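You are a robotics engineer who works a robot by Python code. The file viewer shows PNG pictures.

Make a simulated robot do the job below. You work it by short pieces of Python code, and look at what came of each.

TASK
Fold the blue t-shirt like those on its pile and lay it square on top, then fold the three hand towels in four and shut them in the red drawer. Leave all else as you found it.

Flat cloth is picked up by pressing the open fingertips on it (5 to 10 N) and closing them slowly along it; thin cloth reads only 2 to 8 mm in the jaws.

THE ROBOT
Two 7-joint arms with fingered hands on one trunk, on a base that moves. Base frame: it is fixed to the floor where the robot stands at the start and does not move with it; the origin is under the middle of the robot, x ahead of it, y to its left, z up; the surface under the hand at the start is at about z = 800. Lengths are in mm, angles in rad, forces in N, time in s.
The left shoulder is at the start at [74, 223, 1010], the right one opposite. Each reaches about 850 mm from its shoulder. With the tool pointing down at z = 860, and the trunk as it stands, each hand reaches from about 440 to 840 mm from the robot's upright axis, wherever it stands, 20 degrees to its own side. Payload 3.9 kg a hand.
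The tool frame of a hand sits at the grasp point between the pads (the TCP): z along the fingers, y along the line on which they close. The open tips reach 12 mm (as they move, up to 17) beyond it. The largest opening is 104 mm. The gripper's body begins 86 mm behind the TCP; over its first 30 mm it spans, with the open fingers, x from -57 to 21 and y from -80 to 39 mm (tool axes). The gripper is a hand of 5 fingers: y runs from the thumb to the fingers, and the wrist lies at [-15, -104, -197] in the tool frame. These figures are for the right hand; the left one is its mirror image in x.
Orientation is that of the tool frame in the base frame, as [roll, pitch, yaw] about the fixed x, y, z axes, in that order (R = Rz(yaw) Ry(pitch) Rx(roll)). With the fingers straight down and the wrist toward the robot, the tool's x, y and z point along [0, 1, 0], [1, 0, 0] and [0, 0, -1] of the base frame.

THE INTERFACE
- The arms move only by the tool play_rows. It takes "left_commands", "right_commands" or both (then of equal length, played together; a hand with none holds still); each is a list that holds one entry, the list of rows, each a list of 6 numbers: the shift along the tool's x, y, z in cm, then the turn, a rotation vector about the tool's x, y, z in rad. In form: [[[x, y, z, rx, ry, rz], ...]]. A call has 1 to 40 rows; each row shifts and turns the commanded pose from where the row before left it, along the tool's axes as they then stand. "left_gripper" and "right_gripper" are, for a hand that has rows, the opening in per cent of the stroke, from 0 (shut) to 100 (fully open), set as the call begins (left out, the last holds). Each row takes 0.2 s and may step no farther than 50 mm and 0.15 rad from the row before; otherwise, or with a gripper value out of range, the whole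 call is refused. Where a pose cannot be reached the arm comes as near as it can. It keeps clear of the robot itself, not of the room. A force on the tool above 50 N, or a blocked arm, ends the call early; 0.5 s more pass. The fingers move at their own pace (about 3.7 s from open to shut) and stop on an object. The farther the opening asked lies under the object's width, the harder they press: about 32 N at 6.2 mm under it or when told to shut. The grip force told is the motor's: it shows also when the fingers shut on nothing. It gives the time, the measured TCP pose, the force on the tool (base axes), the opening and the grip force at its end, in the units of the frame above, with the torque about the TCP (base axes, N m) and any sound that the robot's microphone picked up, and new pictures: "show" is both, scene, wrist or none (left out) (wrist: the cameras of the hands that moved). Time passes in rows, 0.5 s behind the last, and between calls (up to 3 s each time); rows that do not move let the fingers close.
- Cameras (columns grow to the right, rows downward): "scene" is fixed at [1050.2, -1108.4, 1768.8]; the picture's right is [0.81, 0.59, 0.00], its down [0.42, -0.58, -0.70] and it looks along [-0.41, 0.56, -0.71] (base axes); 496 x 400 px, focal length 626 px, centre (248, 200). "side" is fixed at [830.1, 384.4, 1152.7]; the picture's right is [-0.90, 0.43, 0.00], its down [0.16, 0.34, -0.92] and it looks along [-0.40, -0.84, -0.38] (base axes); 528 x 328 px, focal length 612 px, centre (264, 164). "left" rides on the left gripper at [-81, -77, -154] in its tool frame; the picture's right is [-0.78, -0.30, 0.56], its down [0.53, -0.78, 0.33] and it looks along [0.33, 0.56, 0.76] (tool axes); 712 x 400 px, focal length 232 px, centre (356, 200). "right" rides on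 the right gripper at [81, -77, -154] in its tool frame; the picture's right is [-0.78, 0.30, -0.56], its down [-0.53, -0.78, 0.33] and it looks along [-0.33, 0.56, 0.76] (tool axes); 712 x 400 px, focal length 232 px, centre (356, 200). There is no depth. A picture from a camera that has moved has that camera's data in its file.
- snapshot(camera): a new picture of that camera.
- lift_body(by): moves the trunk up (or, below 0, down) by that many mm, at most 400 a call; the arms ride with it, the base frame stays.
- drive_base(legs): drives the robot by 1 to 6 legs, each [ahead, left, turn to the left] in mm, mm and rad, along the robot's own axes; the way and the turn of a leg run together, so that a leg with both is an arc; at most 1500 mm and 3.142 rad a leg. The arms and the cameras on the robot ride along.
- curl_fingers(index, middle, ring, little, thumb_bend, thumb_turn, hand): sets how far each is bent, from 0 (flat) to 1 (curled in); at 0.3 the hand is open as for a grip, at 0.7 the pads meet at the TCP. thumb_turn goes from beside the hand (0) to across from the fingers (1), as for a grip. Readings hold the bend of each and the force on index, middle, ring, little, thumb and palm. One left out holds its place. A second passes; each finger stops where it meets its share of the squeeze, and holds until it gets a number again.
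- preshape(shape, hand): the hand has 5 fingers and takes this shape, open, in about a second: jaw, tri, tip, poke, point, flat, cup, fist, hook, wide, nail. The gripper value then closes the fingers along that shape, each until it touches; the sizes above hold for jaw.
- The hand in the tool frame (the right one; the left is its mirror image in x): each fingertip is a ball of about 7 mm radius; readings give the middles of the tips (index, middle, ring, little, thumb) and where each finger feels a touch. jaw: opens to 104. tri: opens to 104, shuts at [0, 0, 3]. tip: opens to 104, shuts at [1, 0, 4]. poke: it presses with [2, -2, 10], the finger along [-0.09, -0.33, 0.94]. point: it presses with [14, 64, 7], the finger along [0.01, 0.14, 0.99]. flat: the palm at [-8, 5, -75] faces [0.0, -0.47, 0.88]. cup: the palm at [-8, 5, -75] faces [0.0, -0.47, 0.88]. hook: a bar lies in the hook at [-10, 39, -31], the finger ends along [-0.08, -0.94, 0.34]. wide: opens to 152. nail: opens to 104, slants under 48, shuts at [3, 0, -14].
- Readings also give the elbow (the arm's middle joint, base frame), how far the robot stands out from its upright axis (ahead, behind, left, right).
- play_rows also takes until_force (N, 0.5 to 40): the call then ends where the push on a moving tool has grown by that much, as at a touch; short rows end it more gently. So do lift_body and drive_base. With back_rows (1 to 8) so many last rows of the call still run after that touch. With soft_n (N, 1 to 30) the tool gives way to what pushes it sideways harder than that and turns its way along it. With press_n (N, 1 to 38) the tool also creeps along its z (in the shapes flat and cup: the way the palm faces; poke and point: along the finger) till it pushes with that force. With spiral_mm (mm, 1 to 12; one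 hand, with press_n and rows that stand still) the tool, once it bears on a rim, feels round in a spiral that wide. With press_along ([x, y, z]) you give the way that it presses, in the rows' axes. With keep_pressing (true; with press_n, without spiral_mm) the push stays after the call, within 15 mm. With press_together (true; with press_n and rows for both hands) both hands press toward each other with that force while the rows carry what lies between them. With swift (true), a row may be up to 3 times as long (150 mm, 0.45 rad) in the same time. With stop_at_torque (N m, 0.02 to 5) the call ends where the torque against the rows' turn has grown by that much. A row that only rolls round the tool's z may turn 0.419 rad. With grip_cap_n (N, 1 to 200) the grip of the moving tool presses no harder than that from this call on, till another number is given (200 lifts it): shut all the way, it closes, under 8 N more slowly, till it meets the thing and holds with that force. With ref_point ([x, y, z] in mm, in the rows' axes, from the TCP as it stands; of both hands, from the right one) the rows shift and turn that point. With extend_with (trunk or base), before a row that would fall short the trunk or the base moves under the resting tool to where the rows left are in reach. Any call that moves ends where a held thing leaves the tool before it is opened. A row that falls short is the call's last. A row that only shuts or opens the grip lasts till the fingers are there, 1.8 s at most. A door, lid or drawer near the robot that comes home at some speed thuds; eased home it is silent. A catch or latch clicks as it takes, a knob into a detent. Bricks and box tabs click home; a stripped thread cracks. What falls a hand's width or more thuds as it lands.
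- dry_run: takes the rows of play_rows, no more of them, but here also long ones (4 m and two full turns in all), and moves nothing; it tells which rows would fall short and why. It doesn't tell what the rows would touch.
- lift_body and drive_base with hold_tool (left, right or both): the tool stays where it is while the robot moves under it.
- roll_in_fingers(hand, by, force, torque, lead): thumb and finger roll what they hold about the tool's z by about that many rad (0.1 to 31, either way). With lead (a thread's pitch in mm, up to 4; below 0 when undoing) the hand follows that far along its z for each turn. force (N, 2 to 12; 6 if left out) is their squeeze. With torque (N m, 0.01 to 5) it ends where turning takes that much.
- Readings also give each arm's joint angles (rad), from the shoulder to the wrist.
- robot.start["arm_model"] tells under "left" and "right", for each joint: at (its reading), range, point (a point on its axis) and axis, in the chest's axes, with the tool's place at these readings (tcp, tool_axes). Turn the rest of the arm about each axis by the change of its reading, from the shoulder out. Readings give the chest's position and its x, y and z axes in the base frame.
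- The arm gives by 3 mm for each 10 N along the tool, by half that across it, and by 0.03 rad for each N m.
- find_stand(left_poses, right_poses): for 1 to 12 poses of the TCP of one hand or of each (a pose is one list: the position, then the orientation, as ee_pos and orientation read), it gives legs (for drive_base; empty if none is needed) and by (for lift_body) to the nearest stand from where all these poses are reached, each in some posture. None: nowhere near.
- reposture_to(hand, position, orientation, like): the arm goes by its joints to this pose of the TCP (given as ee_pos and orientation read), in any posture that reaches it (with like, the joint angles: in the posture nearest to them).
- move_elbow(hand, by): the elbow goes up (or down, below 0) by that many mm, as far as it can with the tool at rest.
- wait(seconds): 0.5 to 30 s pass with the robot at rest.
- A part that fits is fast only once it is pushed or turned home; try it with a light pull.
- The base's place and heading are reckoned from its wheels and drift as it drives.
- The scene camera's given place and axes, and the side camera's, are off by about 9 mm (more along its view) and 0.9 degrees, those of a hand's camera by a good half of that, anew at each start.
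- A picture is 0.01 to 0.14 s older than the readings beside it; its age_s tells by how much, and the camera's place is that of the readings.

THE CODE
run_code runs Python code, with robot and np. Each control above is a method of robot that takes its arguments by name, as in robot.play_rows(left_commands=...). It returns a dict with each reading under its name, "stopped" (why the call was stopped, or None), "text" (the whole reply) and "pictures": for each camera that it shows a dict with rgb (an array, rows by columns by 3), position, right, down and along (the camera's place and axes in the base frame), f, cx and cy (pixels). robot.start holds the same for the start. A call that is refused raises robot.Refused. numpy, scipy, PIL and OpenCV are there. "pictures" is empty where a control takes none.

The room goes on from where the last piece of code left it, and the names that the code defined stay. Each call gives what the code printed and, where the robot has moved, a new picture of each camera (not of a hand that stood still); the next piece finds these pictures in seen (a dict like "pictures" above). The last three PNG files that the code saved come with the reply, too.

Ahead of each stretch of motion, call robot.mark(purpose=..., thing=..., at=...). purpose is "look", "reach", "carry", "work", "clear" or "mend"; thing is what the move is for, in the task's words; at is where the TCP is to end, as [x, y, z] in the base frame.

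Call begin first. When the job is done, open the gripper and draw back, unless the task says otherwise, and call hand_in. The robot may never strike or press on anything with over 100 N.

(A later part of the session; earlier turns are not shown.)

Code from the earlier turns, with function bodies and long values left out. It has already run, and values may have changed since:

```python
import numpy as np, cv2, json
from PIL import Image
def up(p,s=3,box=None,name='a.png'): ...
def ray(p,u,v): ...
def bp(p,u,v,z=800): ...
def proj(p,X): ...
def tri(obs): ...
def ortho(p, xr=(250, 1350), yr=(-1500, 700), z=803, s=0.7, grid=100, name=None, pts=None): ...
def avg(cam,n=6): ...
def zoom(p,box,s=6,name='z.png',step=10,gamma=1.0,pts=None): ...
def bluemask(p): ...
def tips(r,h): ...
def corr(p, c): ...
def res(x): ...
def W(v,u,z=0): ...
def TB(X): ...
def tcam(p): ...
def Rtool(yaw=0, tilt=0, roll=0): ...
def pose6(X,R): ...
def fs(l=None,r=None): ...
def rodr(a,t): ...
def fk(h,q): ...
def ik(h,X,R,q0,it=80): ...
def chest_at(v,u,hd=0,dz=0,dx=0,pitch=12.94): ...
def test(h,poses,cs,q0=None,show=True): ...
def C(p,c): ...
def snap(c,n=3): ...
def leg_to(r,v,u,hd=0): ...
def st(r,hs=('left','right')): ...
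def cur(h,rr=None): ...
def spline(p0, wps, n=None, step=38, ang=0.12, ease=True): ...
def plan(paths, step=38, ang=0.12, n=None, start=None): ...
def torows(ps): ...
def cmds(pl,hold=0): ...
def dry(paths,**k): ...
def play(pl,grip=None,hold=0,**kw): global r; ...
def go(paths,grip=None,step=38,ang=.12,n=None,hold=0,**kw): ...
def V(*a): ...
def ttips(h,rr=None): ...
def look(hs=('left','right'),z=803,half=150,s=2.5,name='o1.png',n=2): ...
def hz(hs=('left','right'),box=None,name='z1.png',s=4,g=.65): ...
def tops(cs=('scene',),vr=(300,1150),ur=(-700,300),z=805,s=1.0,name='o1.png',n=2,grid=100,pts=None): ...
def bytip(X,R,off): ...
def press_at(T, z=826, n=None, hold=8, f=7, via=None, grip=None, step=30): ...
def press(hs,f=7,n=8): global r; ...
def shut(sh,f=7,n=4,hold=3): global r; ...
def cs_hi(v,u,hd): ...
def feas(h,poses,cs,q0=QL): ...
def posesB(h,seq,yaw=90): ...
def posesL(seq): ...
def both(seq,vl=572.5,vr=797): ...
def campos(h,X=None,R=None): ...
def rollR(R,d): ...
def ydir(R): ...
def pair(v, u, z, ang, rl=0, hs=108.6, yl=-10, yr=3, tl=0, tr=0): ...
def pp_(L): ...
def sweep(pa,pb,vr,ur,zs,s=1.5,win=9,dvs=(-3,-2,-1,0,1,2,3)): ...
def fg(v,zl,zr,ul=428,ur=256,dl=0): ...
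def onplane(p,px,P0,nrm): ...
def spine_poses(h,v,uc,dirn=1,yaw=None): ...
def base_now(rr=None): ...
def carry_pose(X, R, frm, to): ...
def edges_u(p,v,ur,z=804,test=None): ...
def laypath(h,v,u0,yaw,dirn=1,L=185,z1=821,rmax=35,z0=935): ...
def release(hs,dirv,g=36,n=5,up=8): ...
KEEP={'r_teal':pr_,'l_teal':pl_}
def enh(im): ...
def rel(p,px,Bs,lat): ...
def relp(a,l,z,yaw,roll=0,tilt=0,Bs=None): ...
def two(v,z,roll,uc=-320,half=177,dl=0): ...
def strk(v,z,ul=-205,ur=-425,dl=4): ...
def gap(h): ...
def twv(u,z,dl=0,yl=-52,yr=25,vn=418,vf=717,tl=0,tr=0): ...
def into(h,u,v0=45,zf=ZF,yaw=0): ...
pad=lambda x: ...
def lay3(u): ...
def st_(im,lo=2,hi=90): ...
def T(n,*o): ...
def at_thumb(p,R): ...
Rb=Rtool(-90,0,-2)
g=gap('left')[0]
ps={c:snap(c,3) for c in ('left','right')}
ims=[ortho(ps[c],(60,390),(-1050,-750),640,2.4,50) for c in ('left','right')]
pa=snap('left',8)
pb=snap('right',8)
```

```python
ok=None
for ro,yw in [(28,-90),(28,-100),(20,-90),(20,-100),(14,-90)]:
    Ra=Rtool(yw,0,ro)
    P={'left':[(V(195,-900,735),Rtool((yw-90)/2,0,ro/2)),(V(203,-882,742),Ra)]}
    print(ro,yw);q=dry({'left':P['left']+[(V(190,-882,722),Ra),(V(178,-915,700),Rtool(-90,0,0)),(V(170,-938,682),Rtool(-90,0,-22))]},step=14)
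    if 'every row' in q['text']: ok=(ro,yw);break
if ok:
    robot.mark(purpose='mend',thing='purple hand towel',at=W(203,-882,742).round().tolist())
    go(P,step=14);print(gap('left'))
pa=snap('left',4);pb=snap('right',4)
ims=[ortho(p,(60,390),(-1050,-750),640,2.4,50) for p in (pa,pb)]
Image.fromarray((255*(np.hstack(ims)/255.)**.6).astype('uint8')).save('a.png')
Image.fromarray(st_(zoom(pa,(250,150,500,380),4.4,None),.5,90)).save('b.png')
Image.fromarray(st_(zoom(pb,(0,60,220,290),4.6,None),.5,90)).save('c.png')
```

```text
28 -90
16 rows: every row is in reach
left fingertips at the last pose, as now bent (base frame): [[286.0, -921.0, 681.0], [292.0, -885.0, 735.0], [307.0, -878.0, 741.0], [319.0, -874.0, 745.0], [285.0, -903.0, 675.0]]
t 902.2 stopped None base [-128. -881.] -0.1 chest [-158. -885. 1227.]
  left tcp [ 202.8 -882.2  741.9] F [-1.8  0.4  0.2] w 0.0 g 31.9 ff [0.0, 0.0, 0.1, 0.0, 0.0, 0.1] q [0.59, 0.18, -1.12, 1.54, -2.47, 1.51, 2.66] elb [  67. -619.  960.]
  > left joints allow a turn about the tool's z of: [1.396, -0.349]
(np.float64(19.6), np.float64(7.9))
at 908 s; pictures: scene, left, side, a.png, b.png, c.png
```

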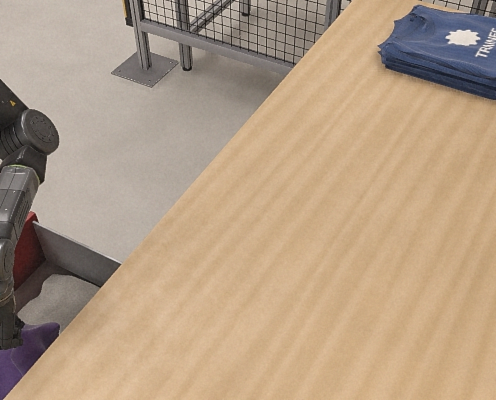

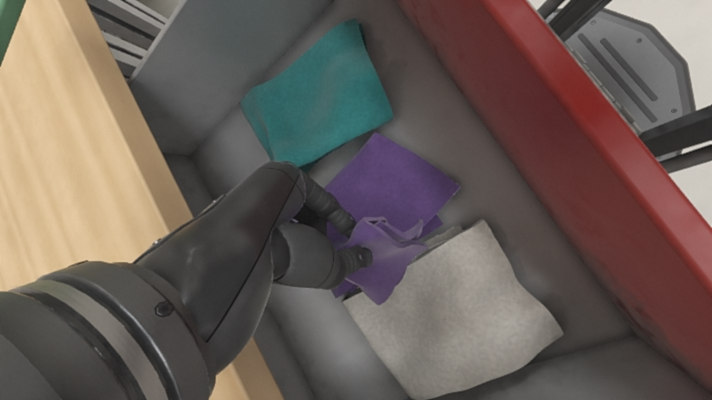

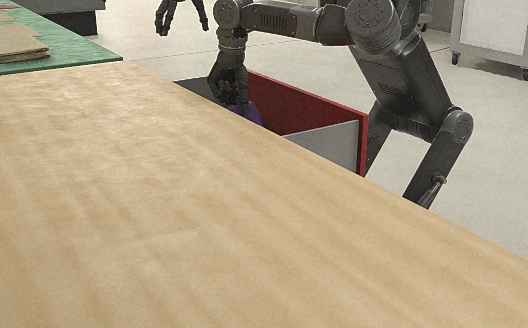

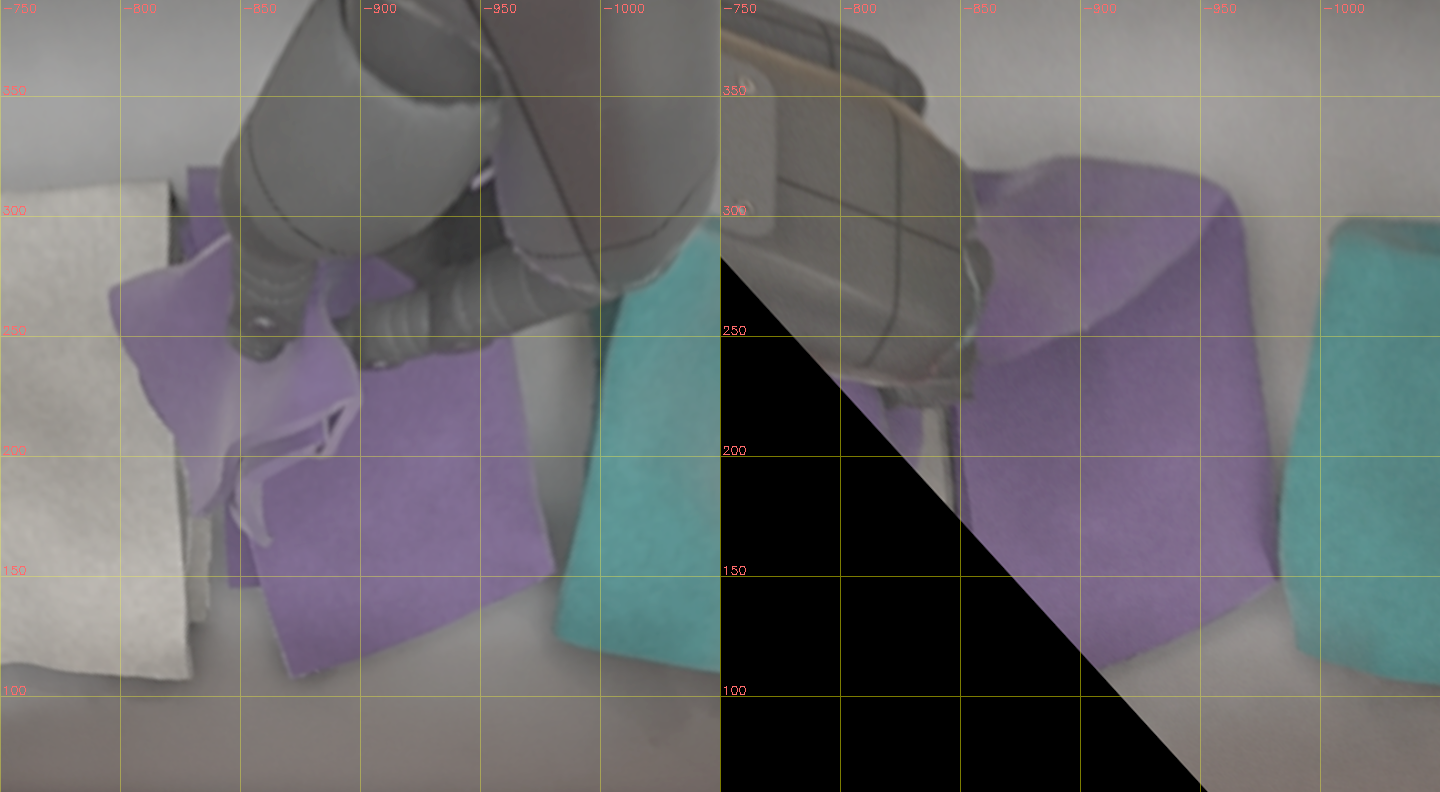

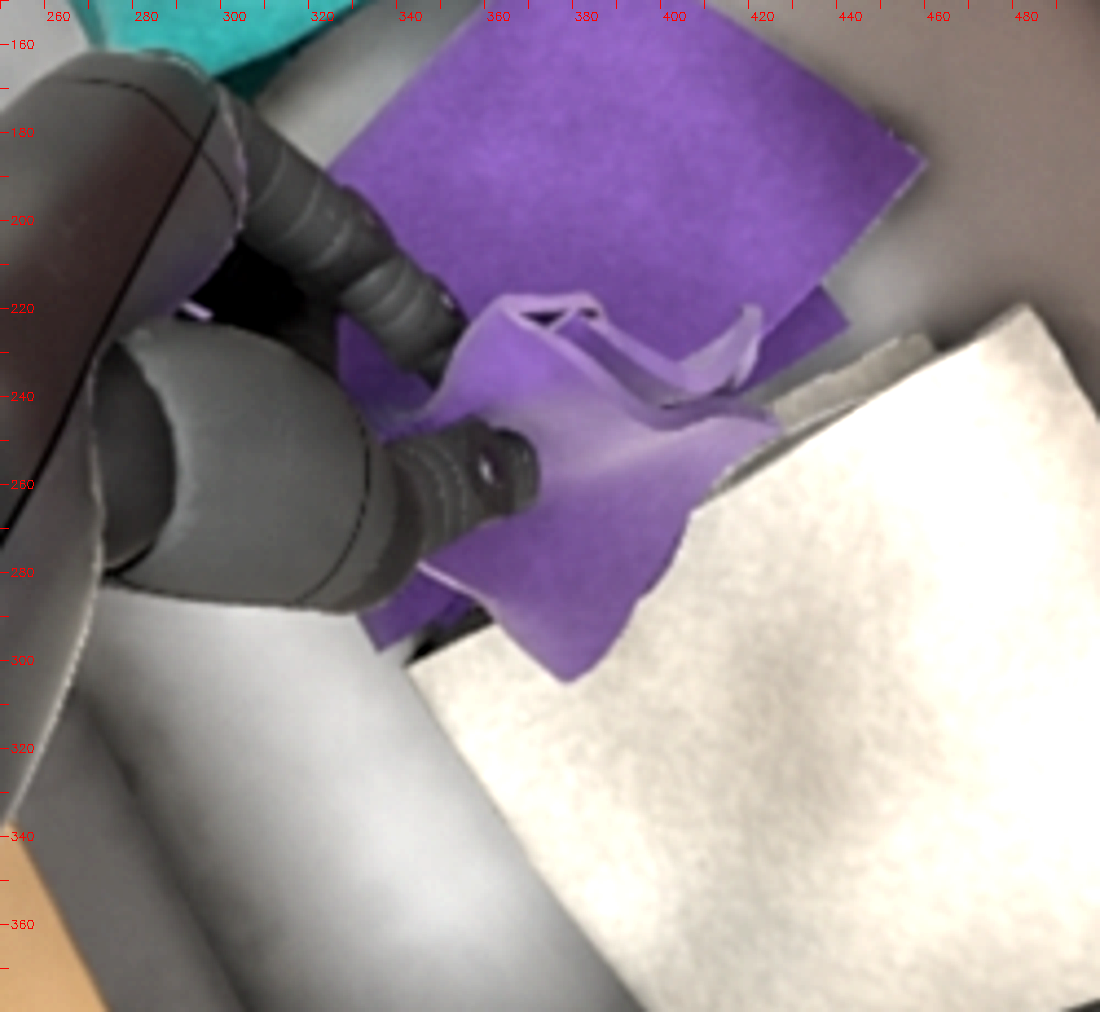

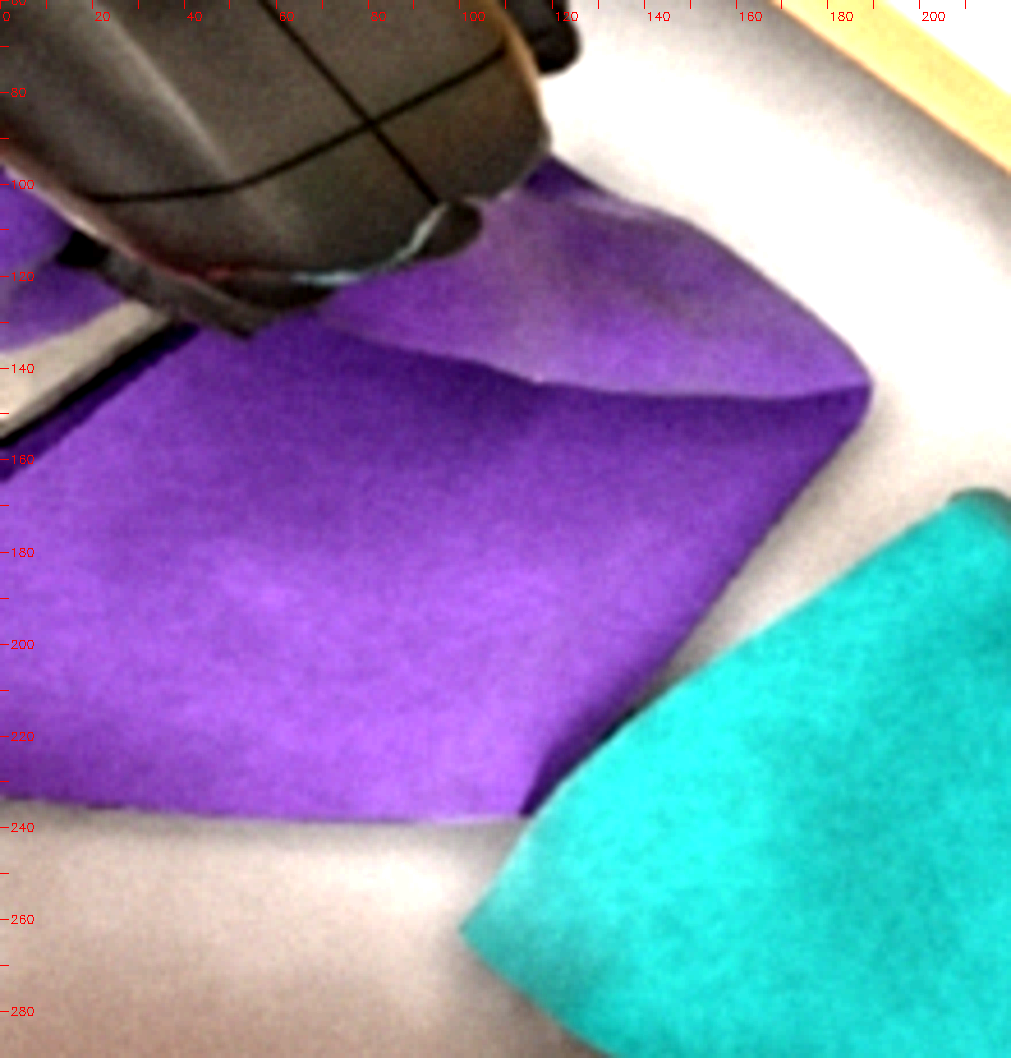

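```python
robot.mark(purpose='mend',thing='purple hand towel',at=W(170,-932,682).round().tolist())
Rn=Rtool(-90,0,-22)
P={'left':[(V(190,-875,722),Ra),(V(180,-905,702),Rtool(-90,0,10)),(V(170,-932,682),Rn)]}
q=dry(P,step=11,ang=.09)
if 'every row' in q['text']: go(P,step=11,ang=.09);print(gap('left'))
pa=snap('left',4);pb=snap('right',4)
ims=[ortho(p,(60,390),(-1050,-750),642,2.4,50) for p in (pa,pb)]
Image.fromarray((255*(np.hstack(ims)/255.)**.6).astype('uint8')).save('a.png')
Image.fromarray(st_(zoom(pa,(250,170,500,400),4.4,None),.5,90)).save('b.png')
Image.fromarray(st_(zoom(pb,(0,60,220,290),4.6,None),.5,90)).save('c.png')
```

```text
14 rows: every row is in reach
left fingertips at the last pose, as now bent (base frame): [[285.0, -914.0, 682.0], [291.0, -879.0, 735.0], [306.0, -873.0, 741.0], [318.0, -868.0, 745.0], [284.0, -896.0, 675.0]]
t 912.7 stopped None base [-128. -881.] -0.1 chest [-159. -884. 1227.]
  left tcp [ 170.  -932.5  682.2] F [ 0.8  0.3 -0.1] w 0.0 g 32.0 ff [0.0, 0.0, 0.0, 0.0, 0.1, 0.1] q [0.26, 0.32, -0.9, 1.37, -1.66, 0.78, 1.73] elb [ -29. -570.  925.]
  > left joints allow a turn about the tool's z of: [4.363, -1.047]
(np.float64(18.7), np.float64(3.8))
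at 918 s; pictures: scene, left, side, a.png, b.png, c.png
```

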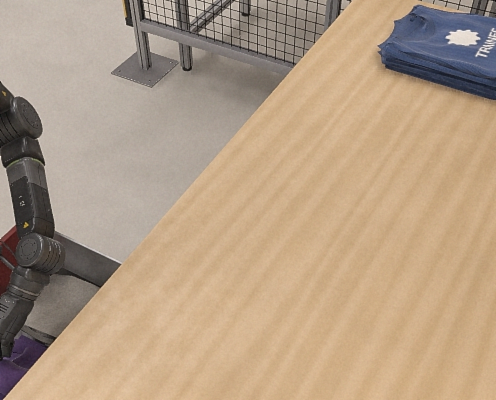

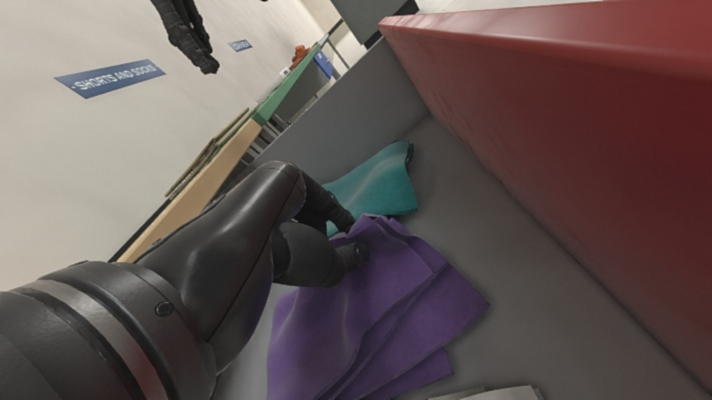

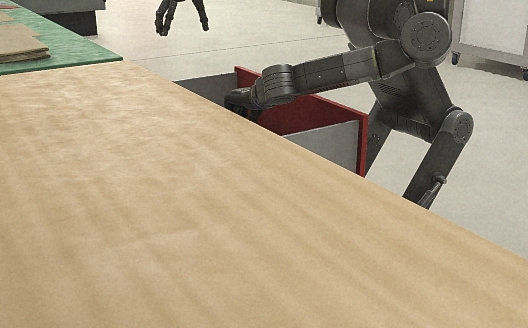

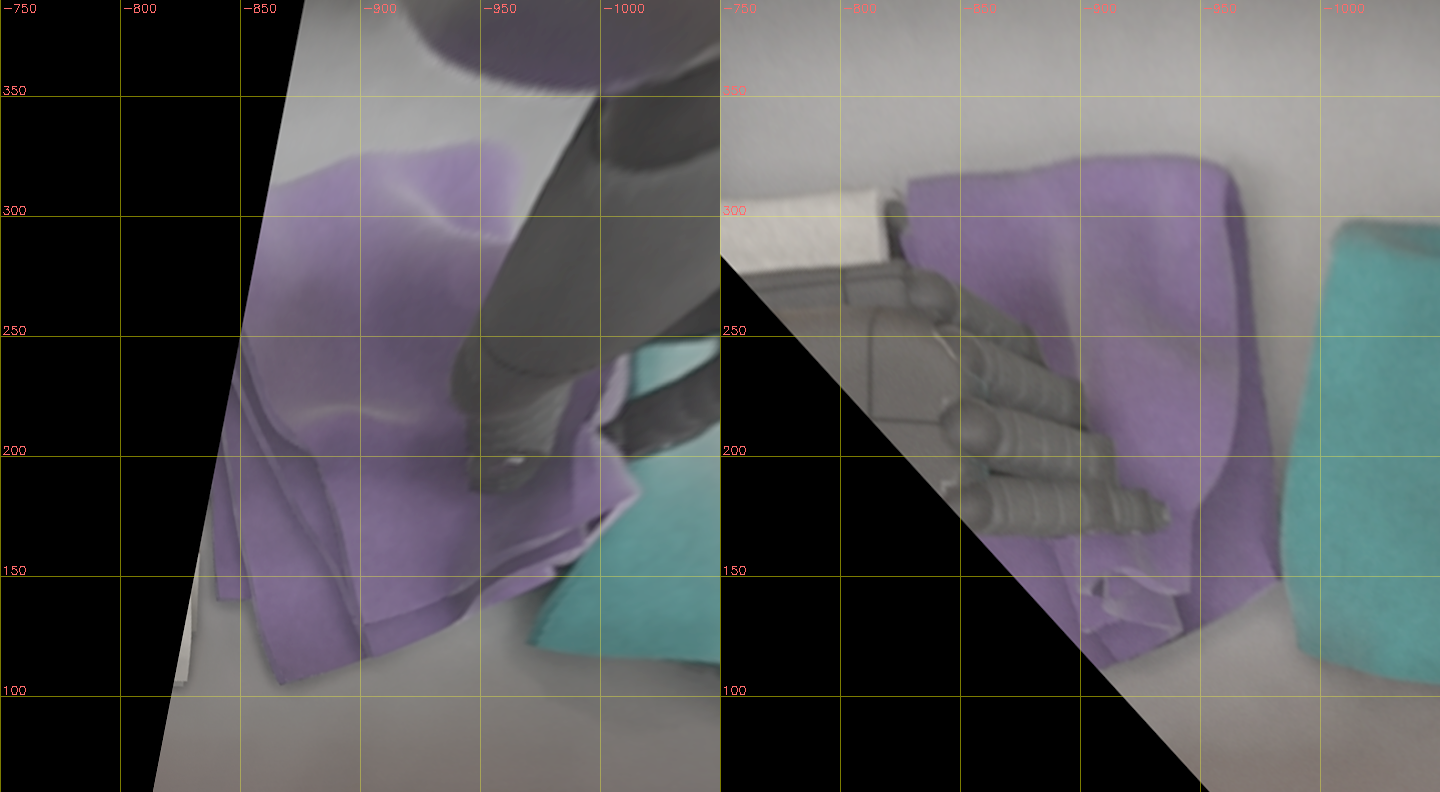

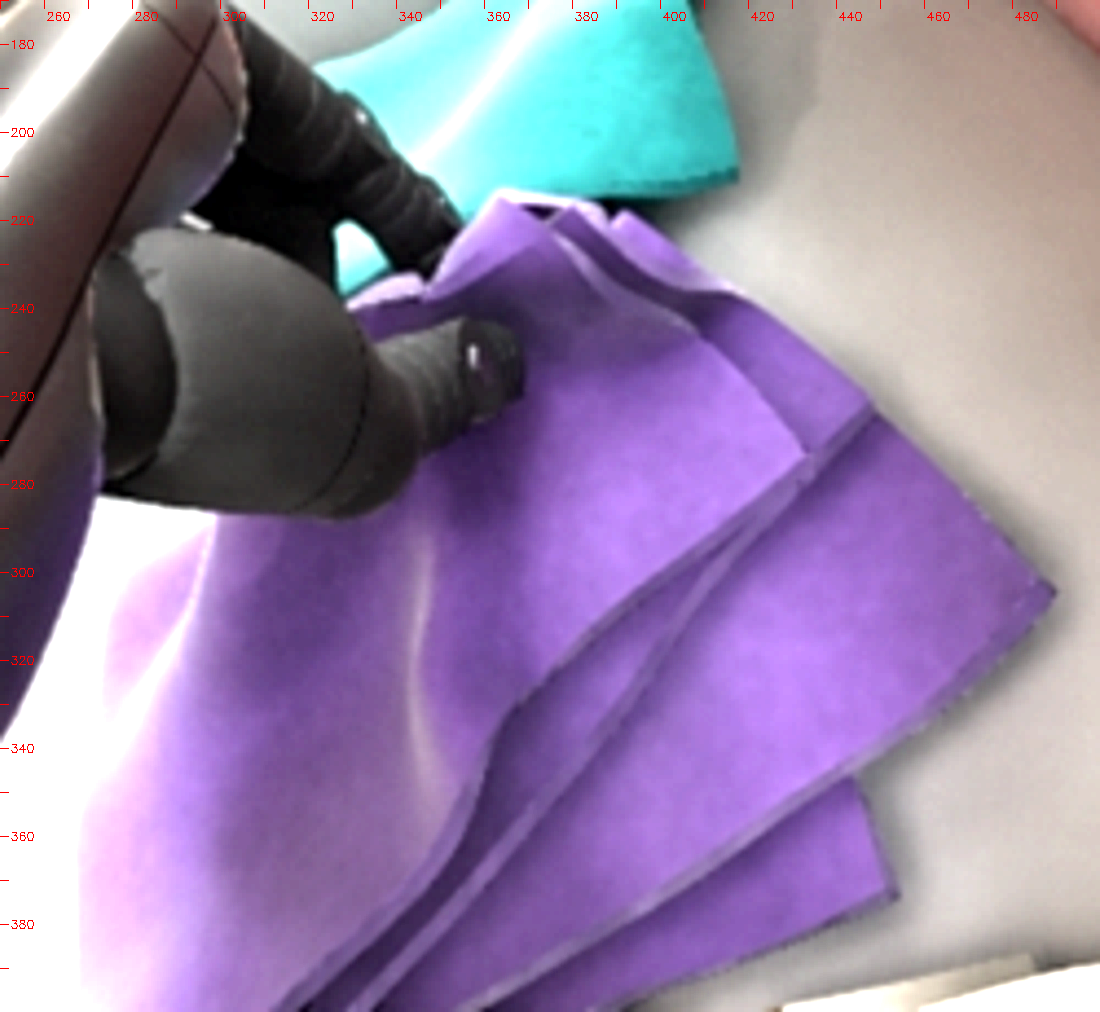

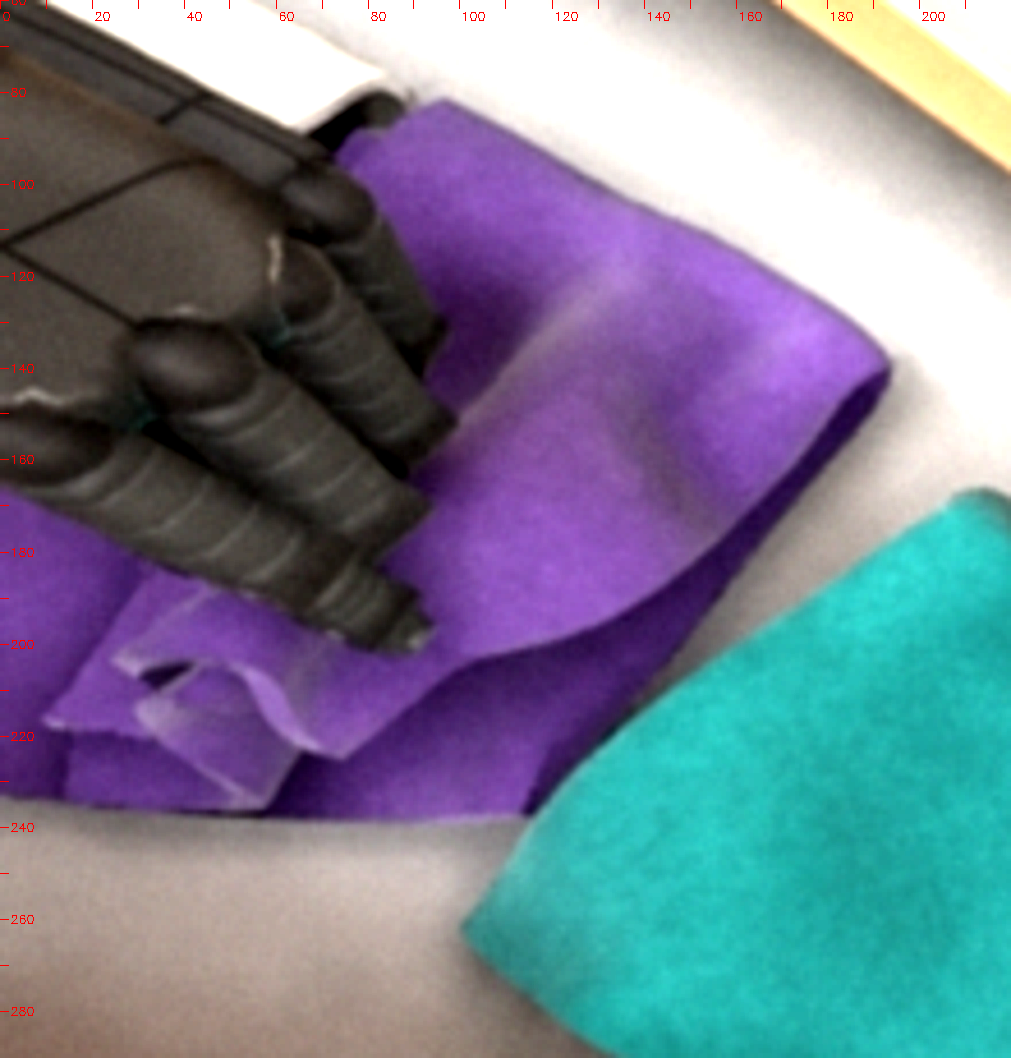

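```python
robot.mark(purpose='mend',thing='purple hand towel',at=W(174,-906,686).round().tolist())
P={'left':[(V(190,-915,725),Rtool(-90,0,2)),(V(200,-878,740),Ra),(V(188,-872,721),Ra),(V(174,-906,686),Rtool(-90,0,22))]}
q=dry(P,step=13,ang=.11)
if 'every row' in q['text']: go(P,step=13,ang=.11);print(gap('left'))
pa=snap('left',4);pb=snap('right',4)
ims=[ortho(p,(60,390),(-1050,-750),642,2.4,50) for p in (pa,pb)]
Image.fromarray((255*(np.hstack(ims)/255.)**.6).astype('uint8')).save('a.png')
Image.fromarray(st_(zoom(pa,(250,150,500,380),4.4,None),.5,90)).save('b.png')
Image.fromarray(st_(zoom(pb,(0,60,220,290),4.6,None),.5,90)).save('c.png')
```

```text
16 rows: every row is in reach
left fingertips at the last pose, as now bent (base frame): [[287.0, -887.0, 677.0], [297.0, -895.0, 741.0], [313.0, -894.0, 748.0], [325.0, -894.0, 753.0], [286.0, -870.0, 686.0]]
t 923.9 stopped None base [-128. -881.] -0.1 chest [-158. -885. 1228.]
  left tcp [ 173.6 -906.3  685.5] F [-1.3  0.2  0.5] w 0.0 g 32.6 ff [0.0, 0.0, 0.0, 0.0, 0.1, 0.0] q [0.52, 0.19, -1.21, 1.46, -2.48, 1.26, 2.66] elb [  46. -617.  948.]
  > left joints allow a turn about the tool's z of: [1.222, -0.349]
(np.float64(18.9), np.float64(6.1))
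at 929 s; pictures: scene, left, side, a.png, b.png, c.png
```

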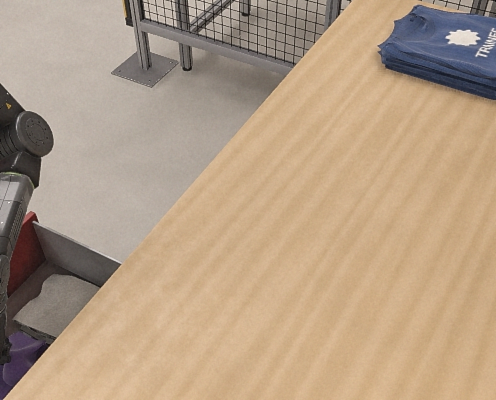

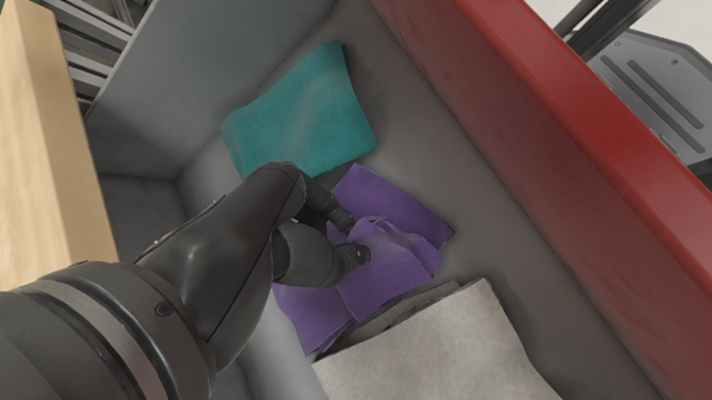

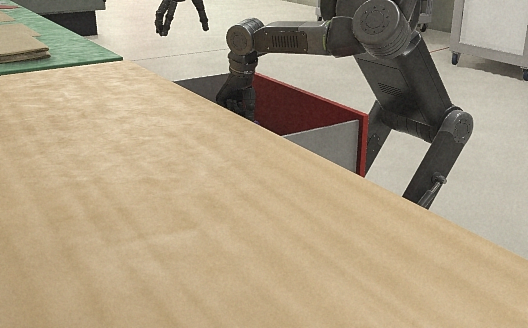

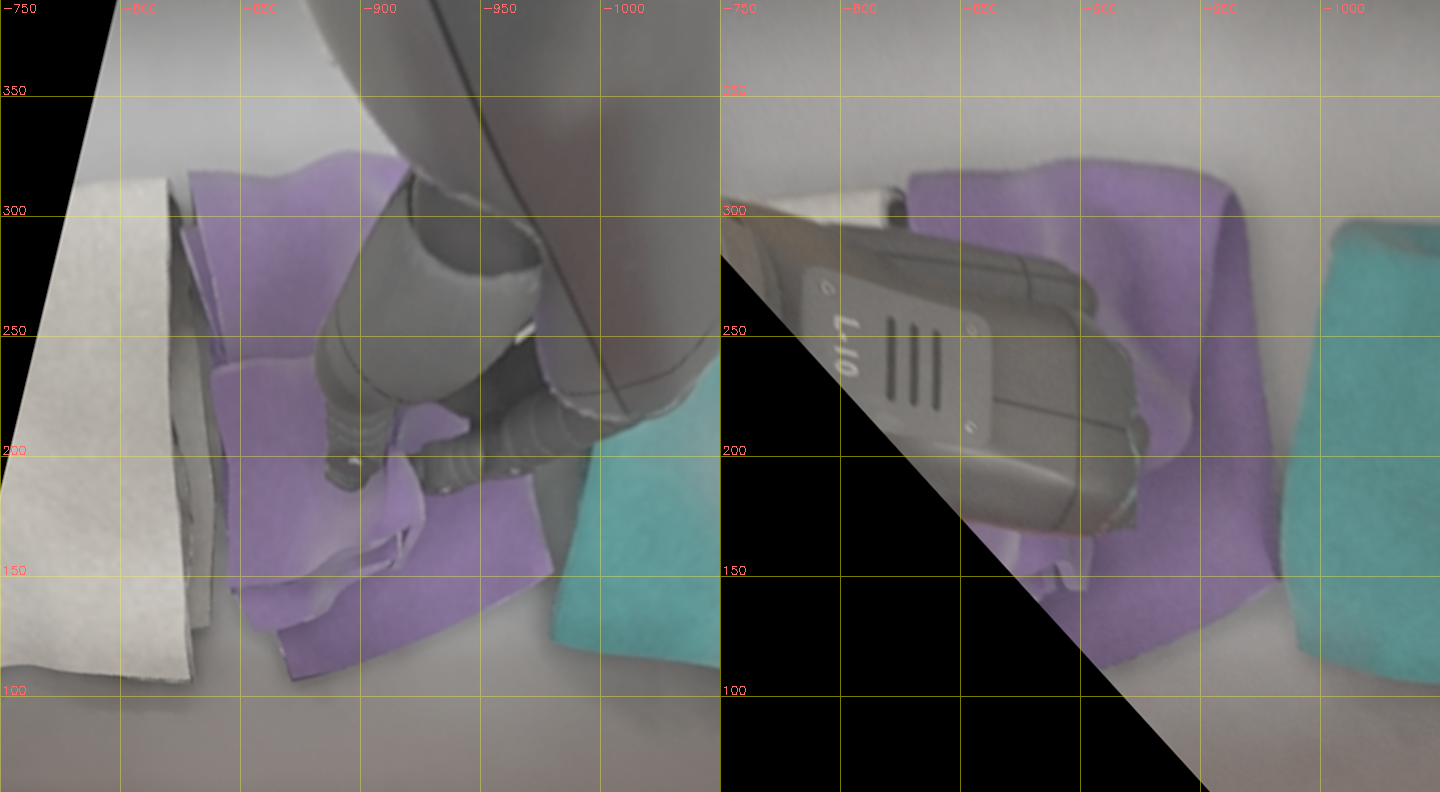

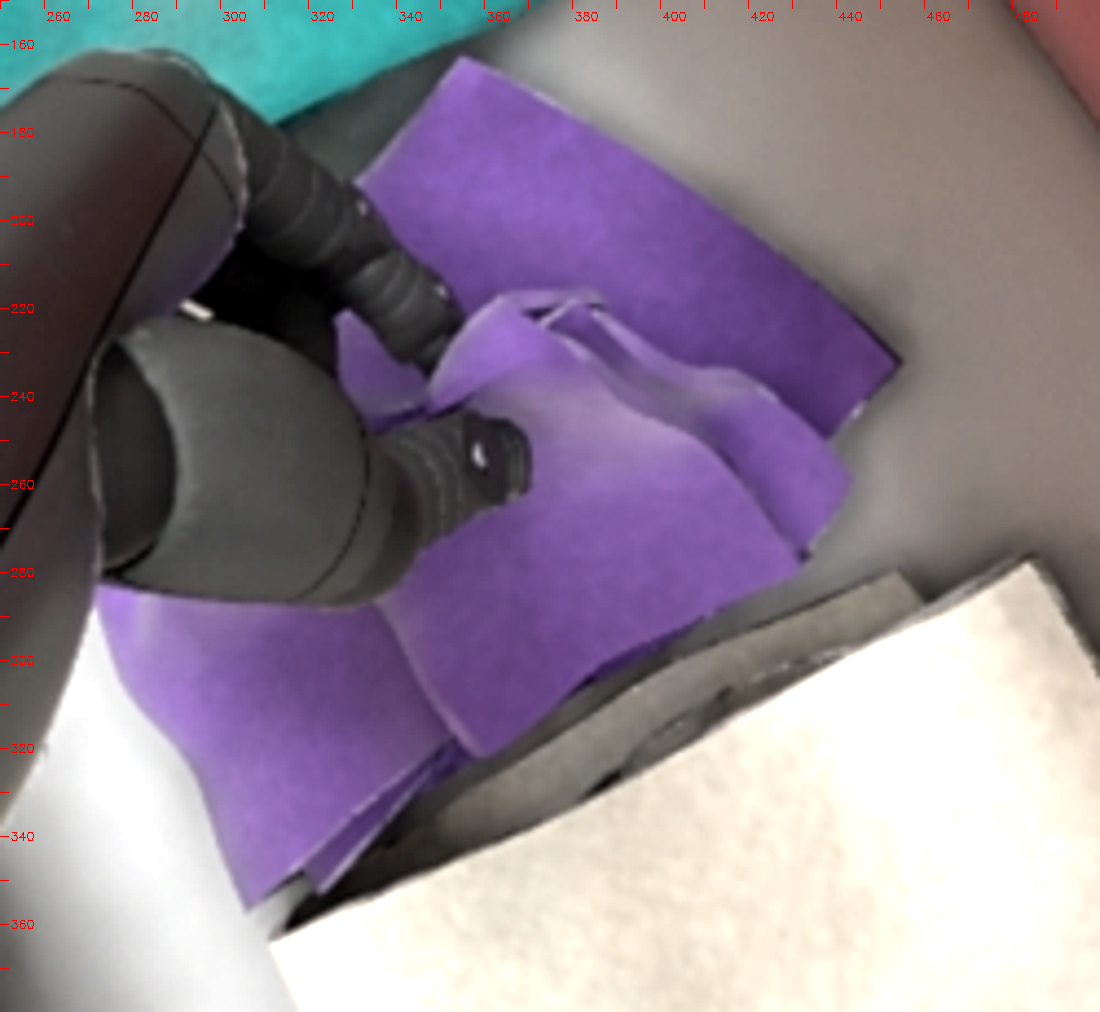

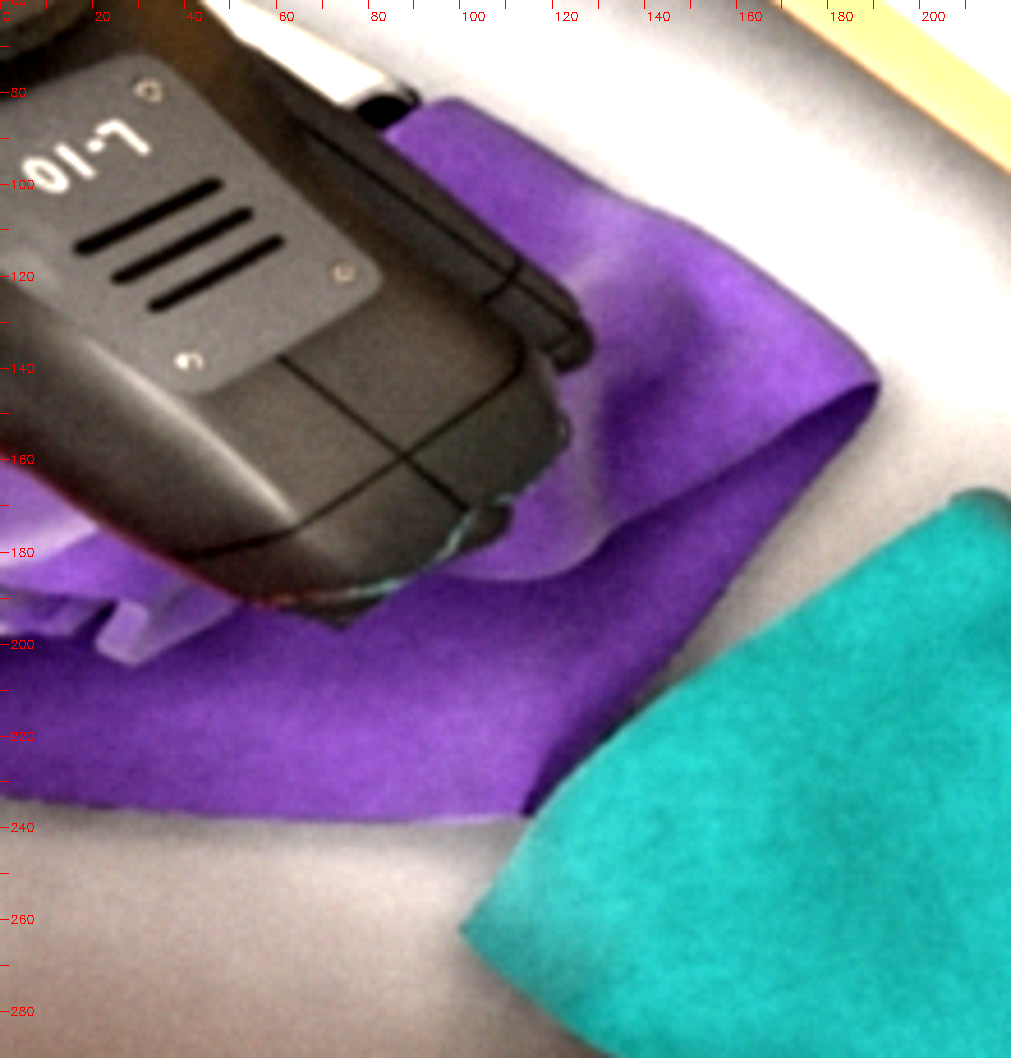

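```python
robot.mark(purpose='mend',thing='purple hand towel',at=W(155,-914,684).round().tolist())
Rq=Rtool(-90,0,19)
go({'left':[(V(155,-914,684),Rq)]},n=4)
pa=snap('left',1)
go({'left':[(V(155,-918,690),Rtool(-90,0,12))]},grip=65,n=10,hold=1)
pa2=snap('left',3);pb=snap('right',3)
ims=[ortho(p,(60,390),(-1050,-750),645,2.0,50) for p in (pa,pa2,pb)]
Image.fromarray((255*(np.hstack(ims)/255.)**.6).astype('uint8')).save('a.png')
Image.fromarray(st_(zoom(pa2,(250,150,500,390),4.4,None),.5,90)).save('b.png')
```

```text
t 931.9 stopped None base [-128. -881.] -0.1 chest [-158. -885. 1227.]
  left tcp [ 155.3 -913.7  684.1] F [-0.9  0.3  0.1] w 0.0 g 31.9 ff [0.1, 0.0, 0.0, 0.0, 0.0, 0.0] q [0.49, 0.22, -1.23, 1.52, -2.48, 1.22, 2.69] elb [  37. -607.  943.]
  > left joints allow a turn about the tool's z of: [1.396, -0.349]
t 935.3 stopped None base [-128. -881.] -0.1 chest [-159. -884. 1227.]
  left tcp [ 154.9 -918.   689.8] F [-0.7 -0.1  0.2] w 67.2 g 0.0 ff [0.1, 0.1, 0.1, 0.0, 0.0, 0.0] q [0.46, 0.27, -1.19, 1.57, -2.41, 1.12, 2.62] elb [  28. -591.  941.]
  > left joints allow a turn about the tool's z of: [1.745, -0.349]
at 940 s; pictures: scene, left, side, a.png, b.png
```

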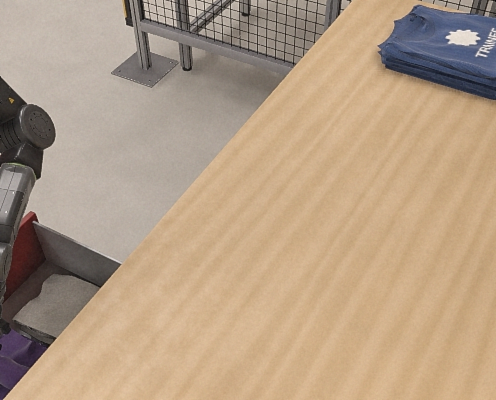

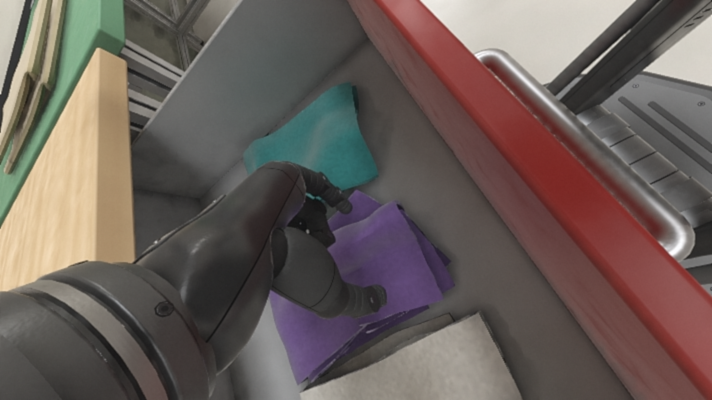

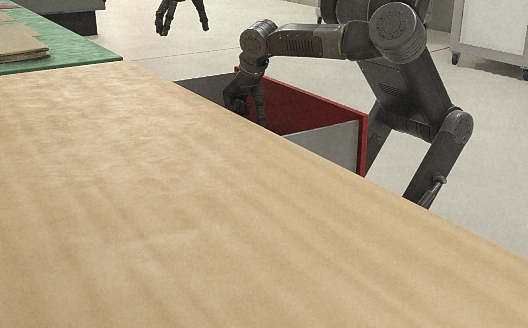

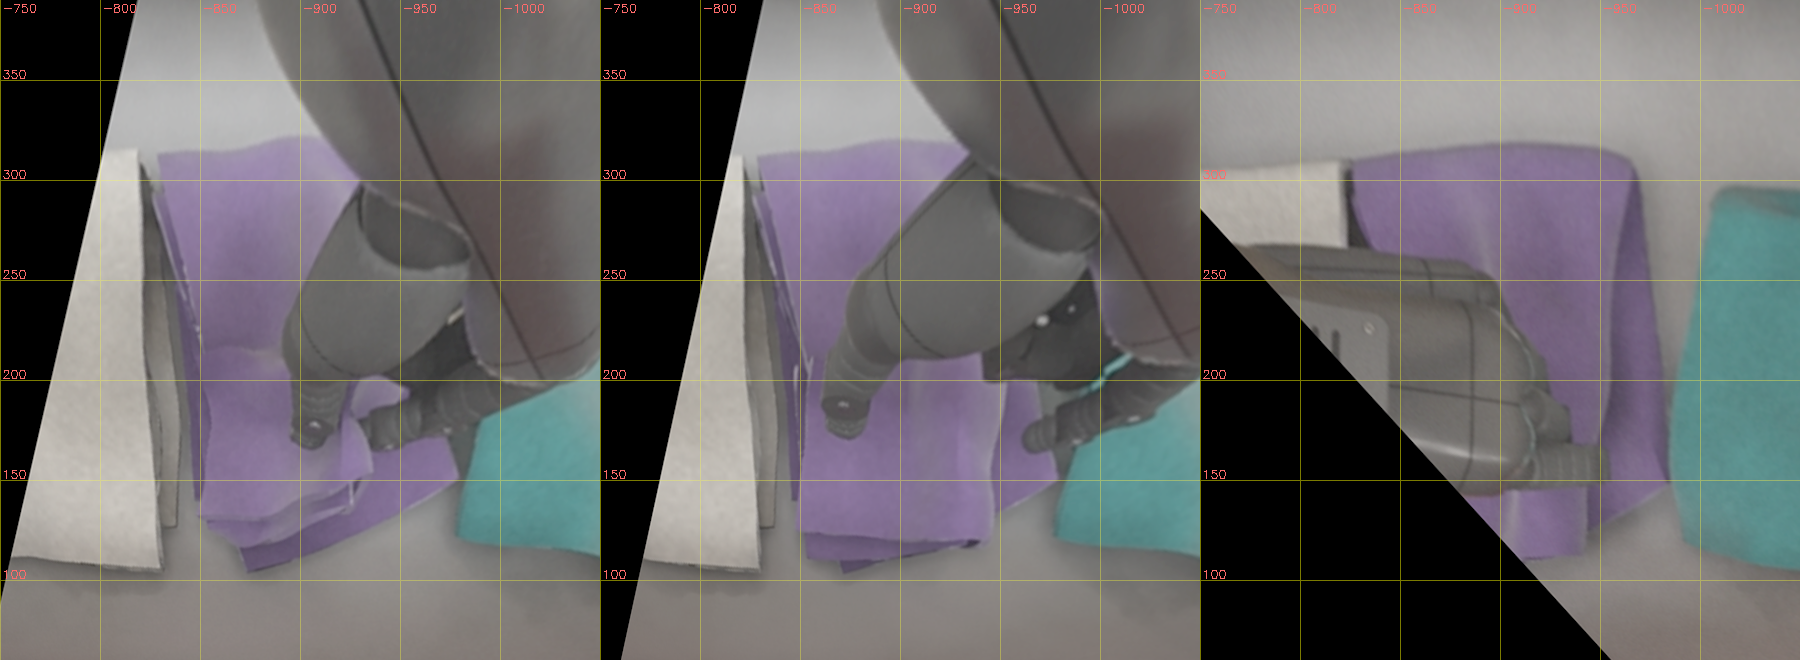

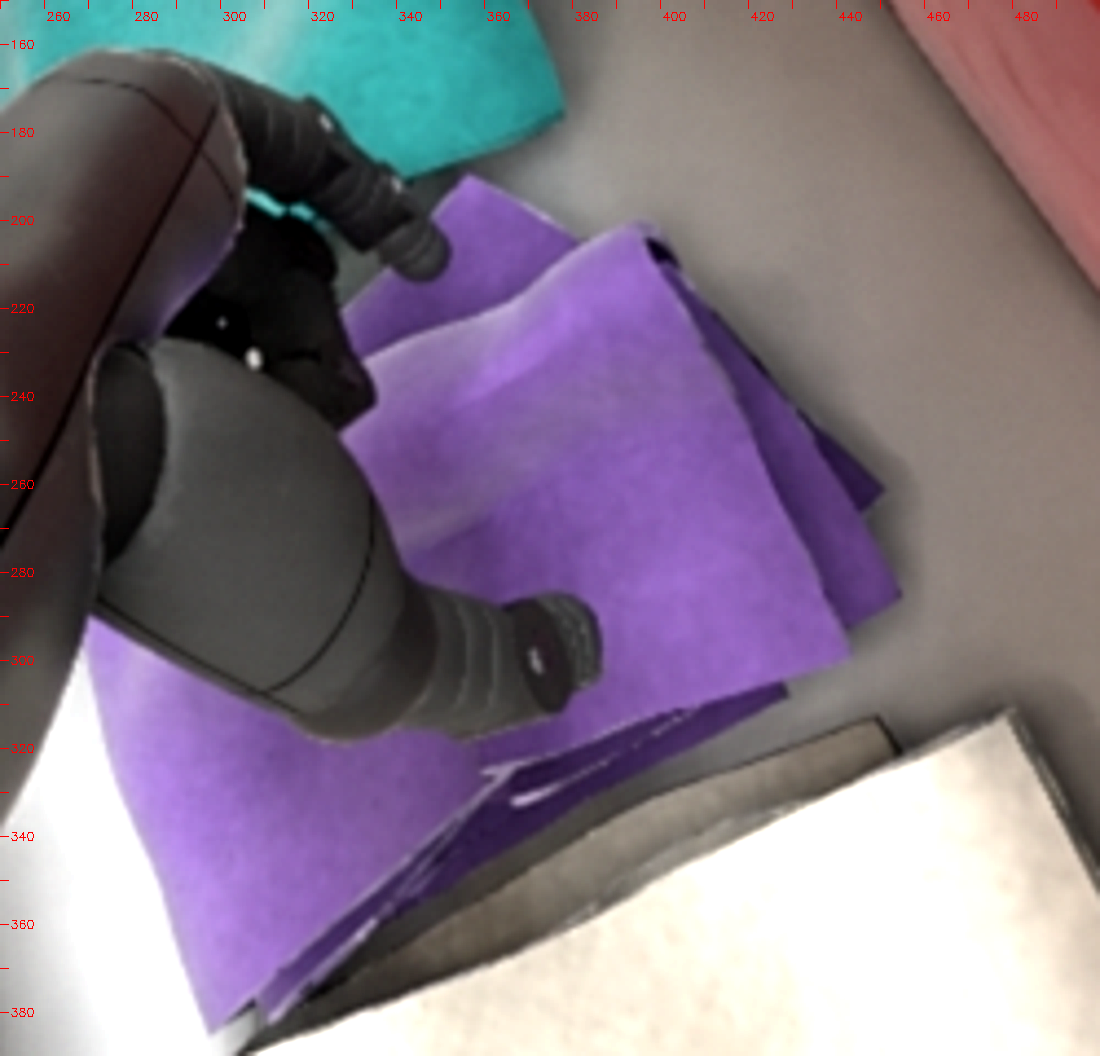

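```python
robot.mark(purpose='clear',thing='purple hand towel in the red drawer',at=W(200,-800,850).round().tolist())
P={'left':[(V(157,-915,730),Rtool(-90,0,8)),(V(200,-800,850),Rtool(-75,0,0))]}
q=dry(P,step=28)
if 'every row' in q['text']: go(P,step=28)
pa=snap('left',6);pb=snap('right',6)
KEEP['lay7']={'left':pa,'right':pb}
ims=[ortho(p,(60,390),(-1050,-750),648,2.4,50) for p in (pa,pb)]
Image.fromarray((255*(np.hstack(ims)/255.)**.6).astype('uint8')).save('a.png')
Image.fromarray(st_(zoom(pa,(330,130,530,330),5.4,None),.5,90)).save('b.png')
Image.fromarray(st_(zoom(pb,(0,60,220,290),4.6,None),.5,90)).save('c.png')
```

```text
9 rows: every row is in reach
left fingertips at the last pose, as now bent (base frame): [[314.0, -806.0, 846.0], [306.0, -761.0, 897.0], [319.0, -752.0, 905.0], [329.0, -747.0, 912.0], [283.0, -729.0, 847.0]]
t 943.9 stopped None base [-128. -881.] -0.1 chest [-159. -884. 1228.]
  left tcp [ 200.2 -799.8  850.5] F [-0.4 -0.1  0.3] w 67.2 g 0.1 ff [0.0, 0.1, 0.1, 0.1, 0.0, 0.0] q [0.46, 0.71, -0.83, 2.07, -2.09, 1.16, 2.77] elb [   5. -457. 1001.]
  > left joints allow a turn about the tool's z of: [6.283, -0.524]
at 953 s; pictures: scene, left, side, a.png, b.png, c.png
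```

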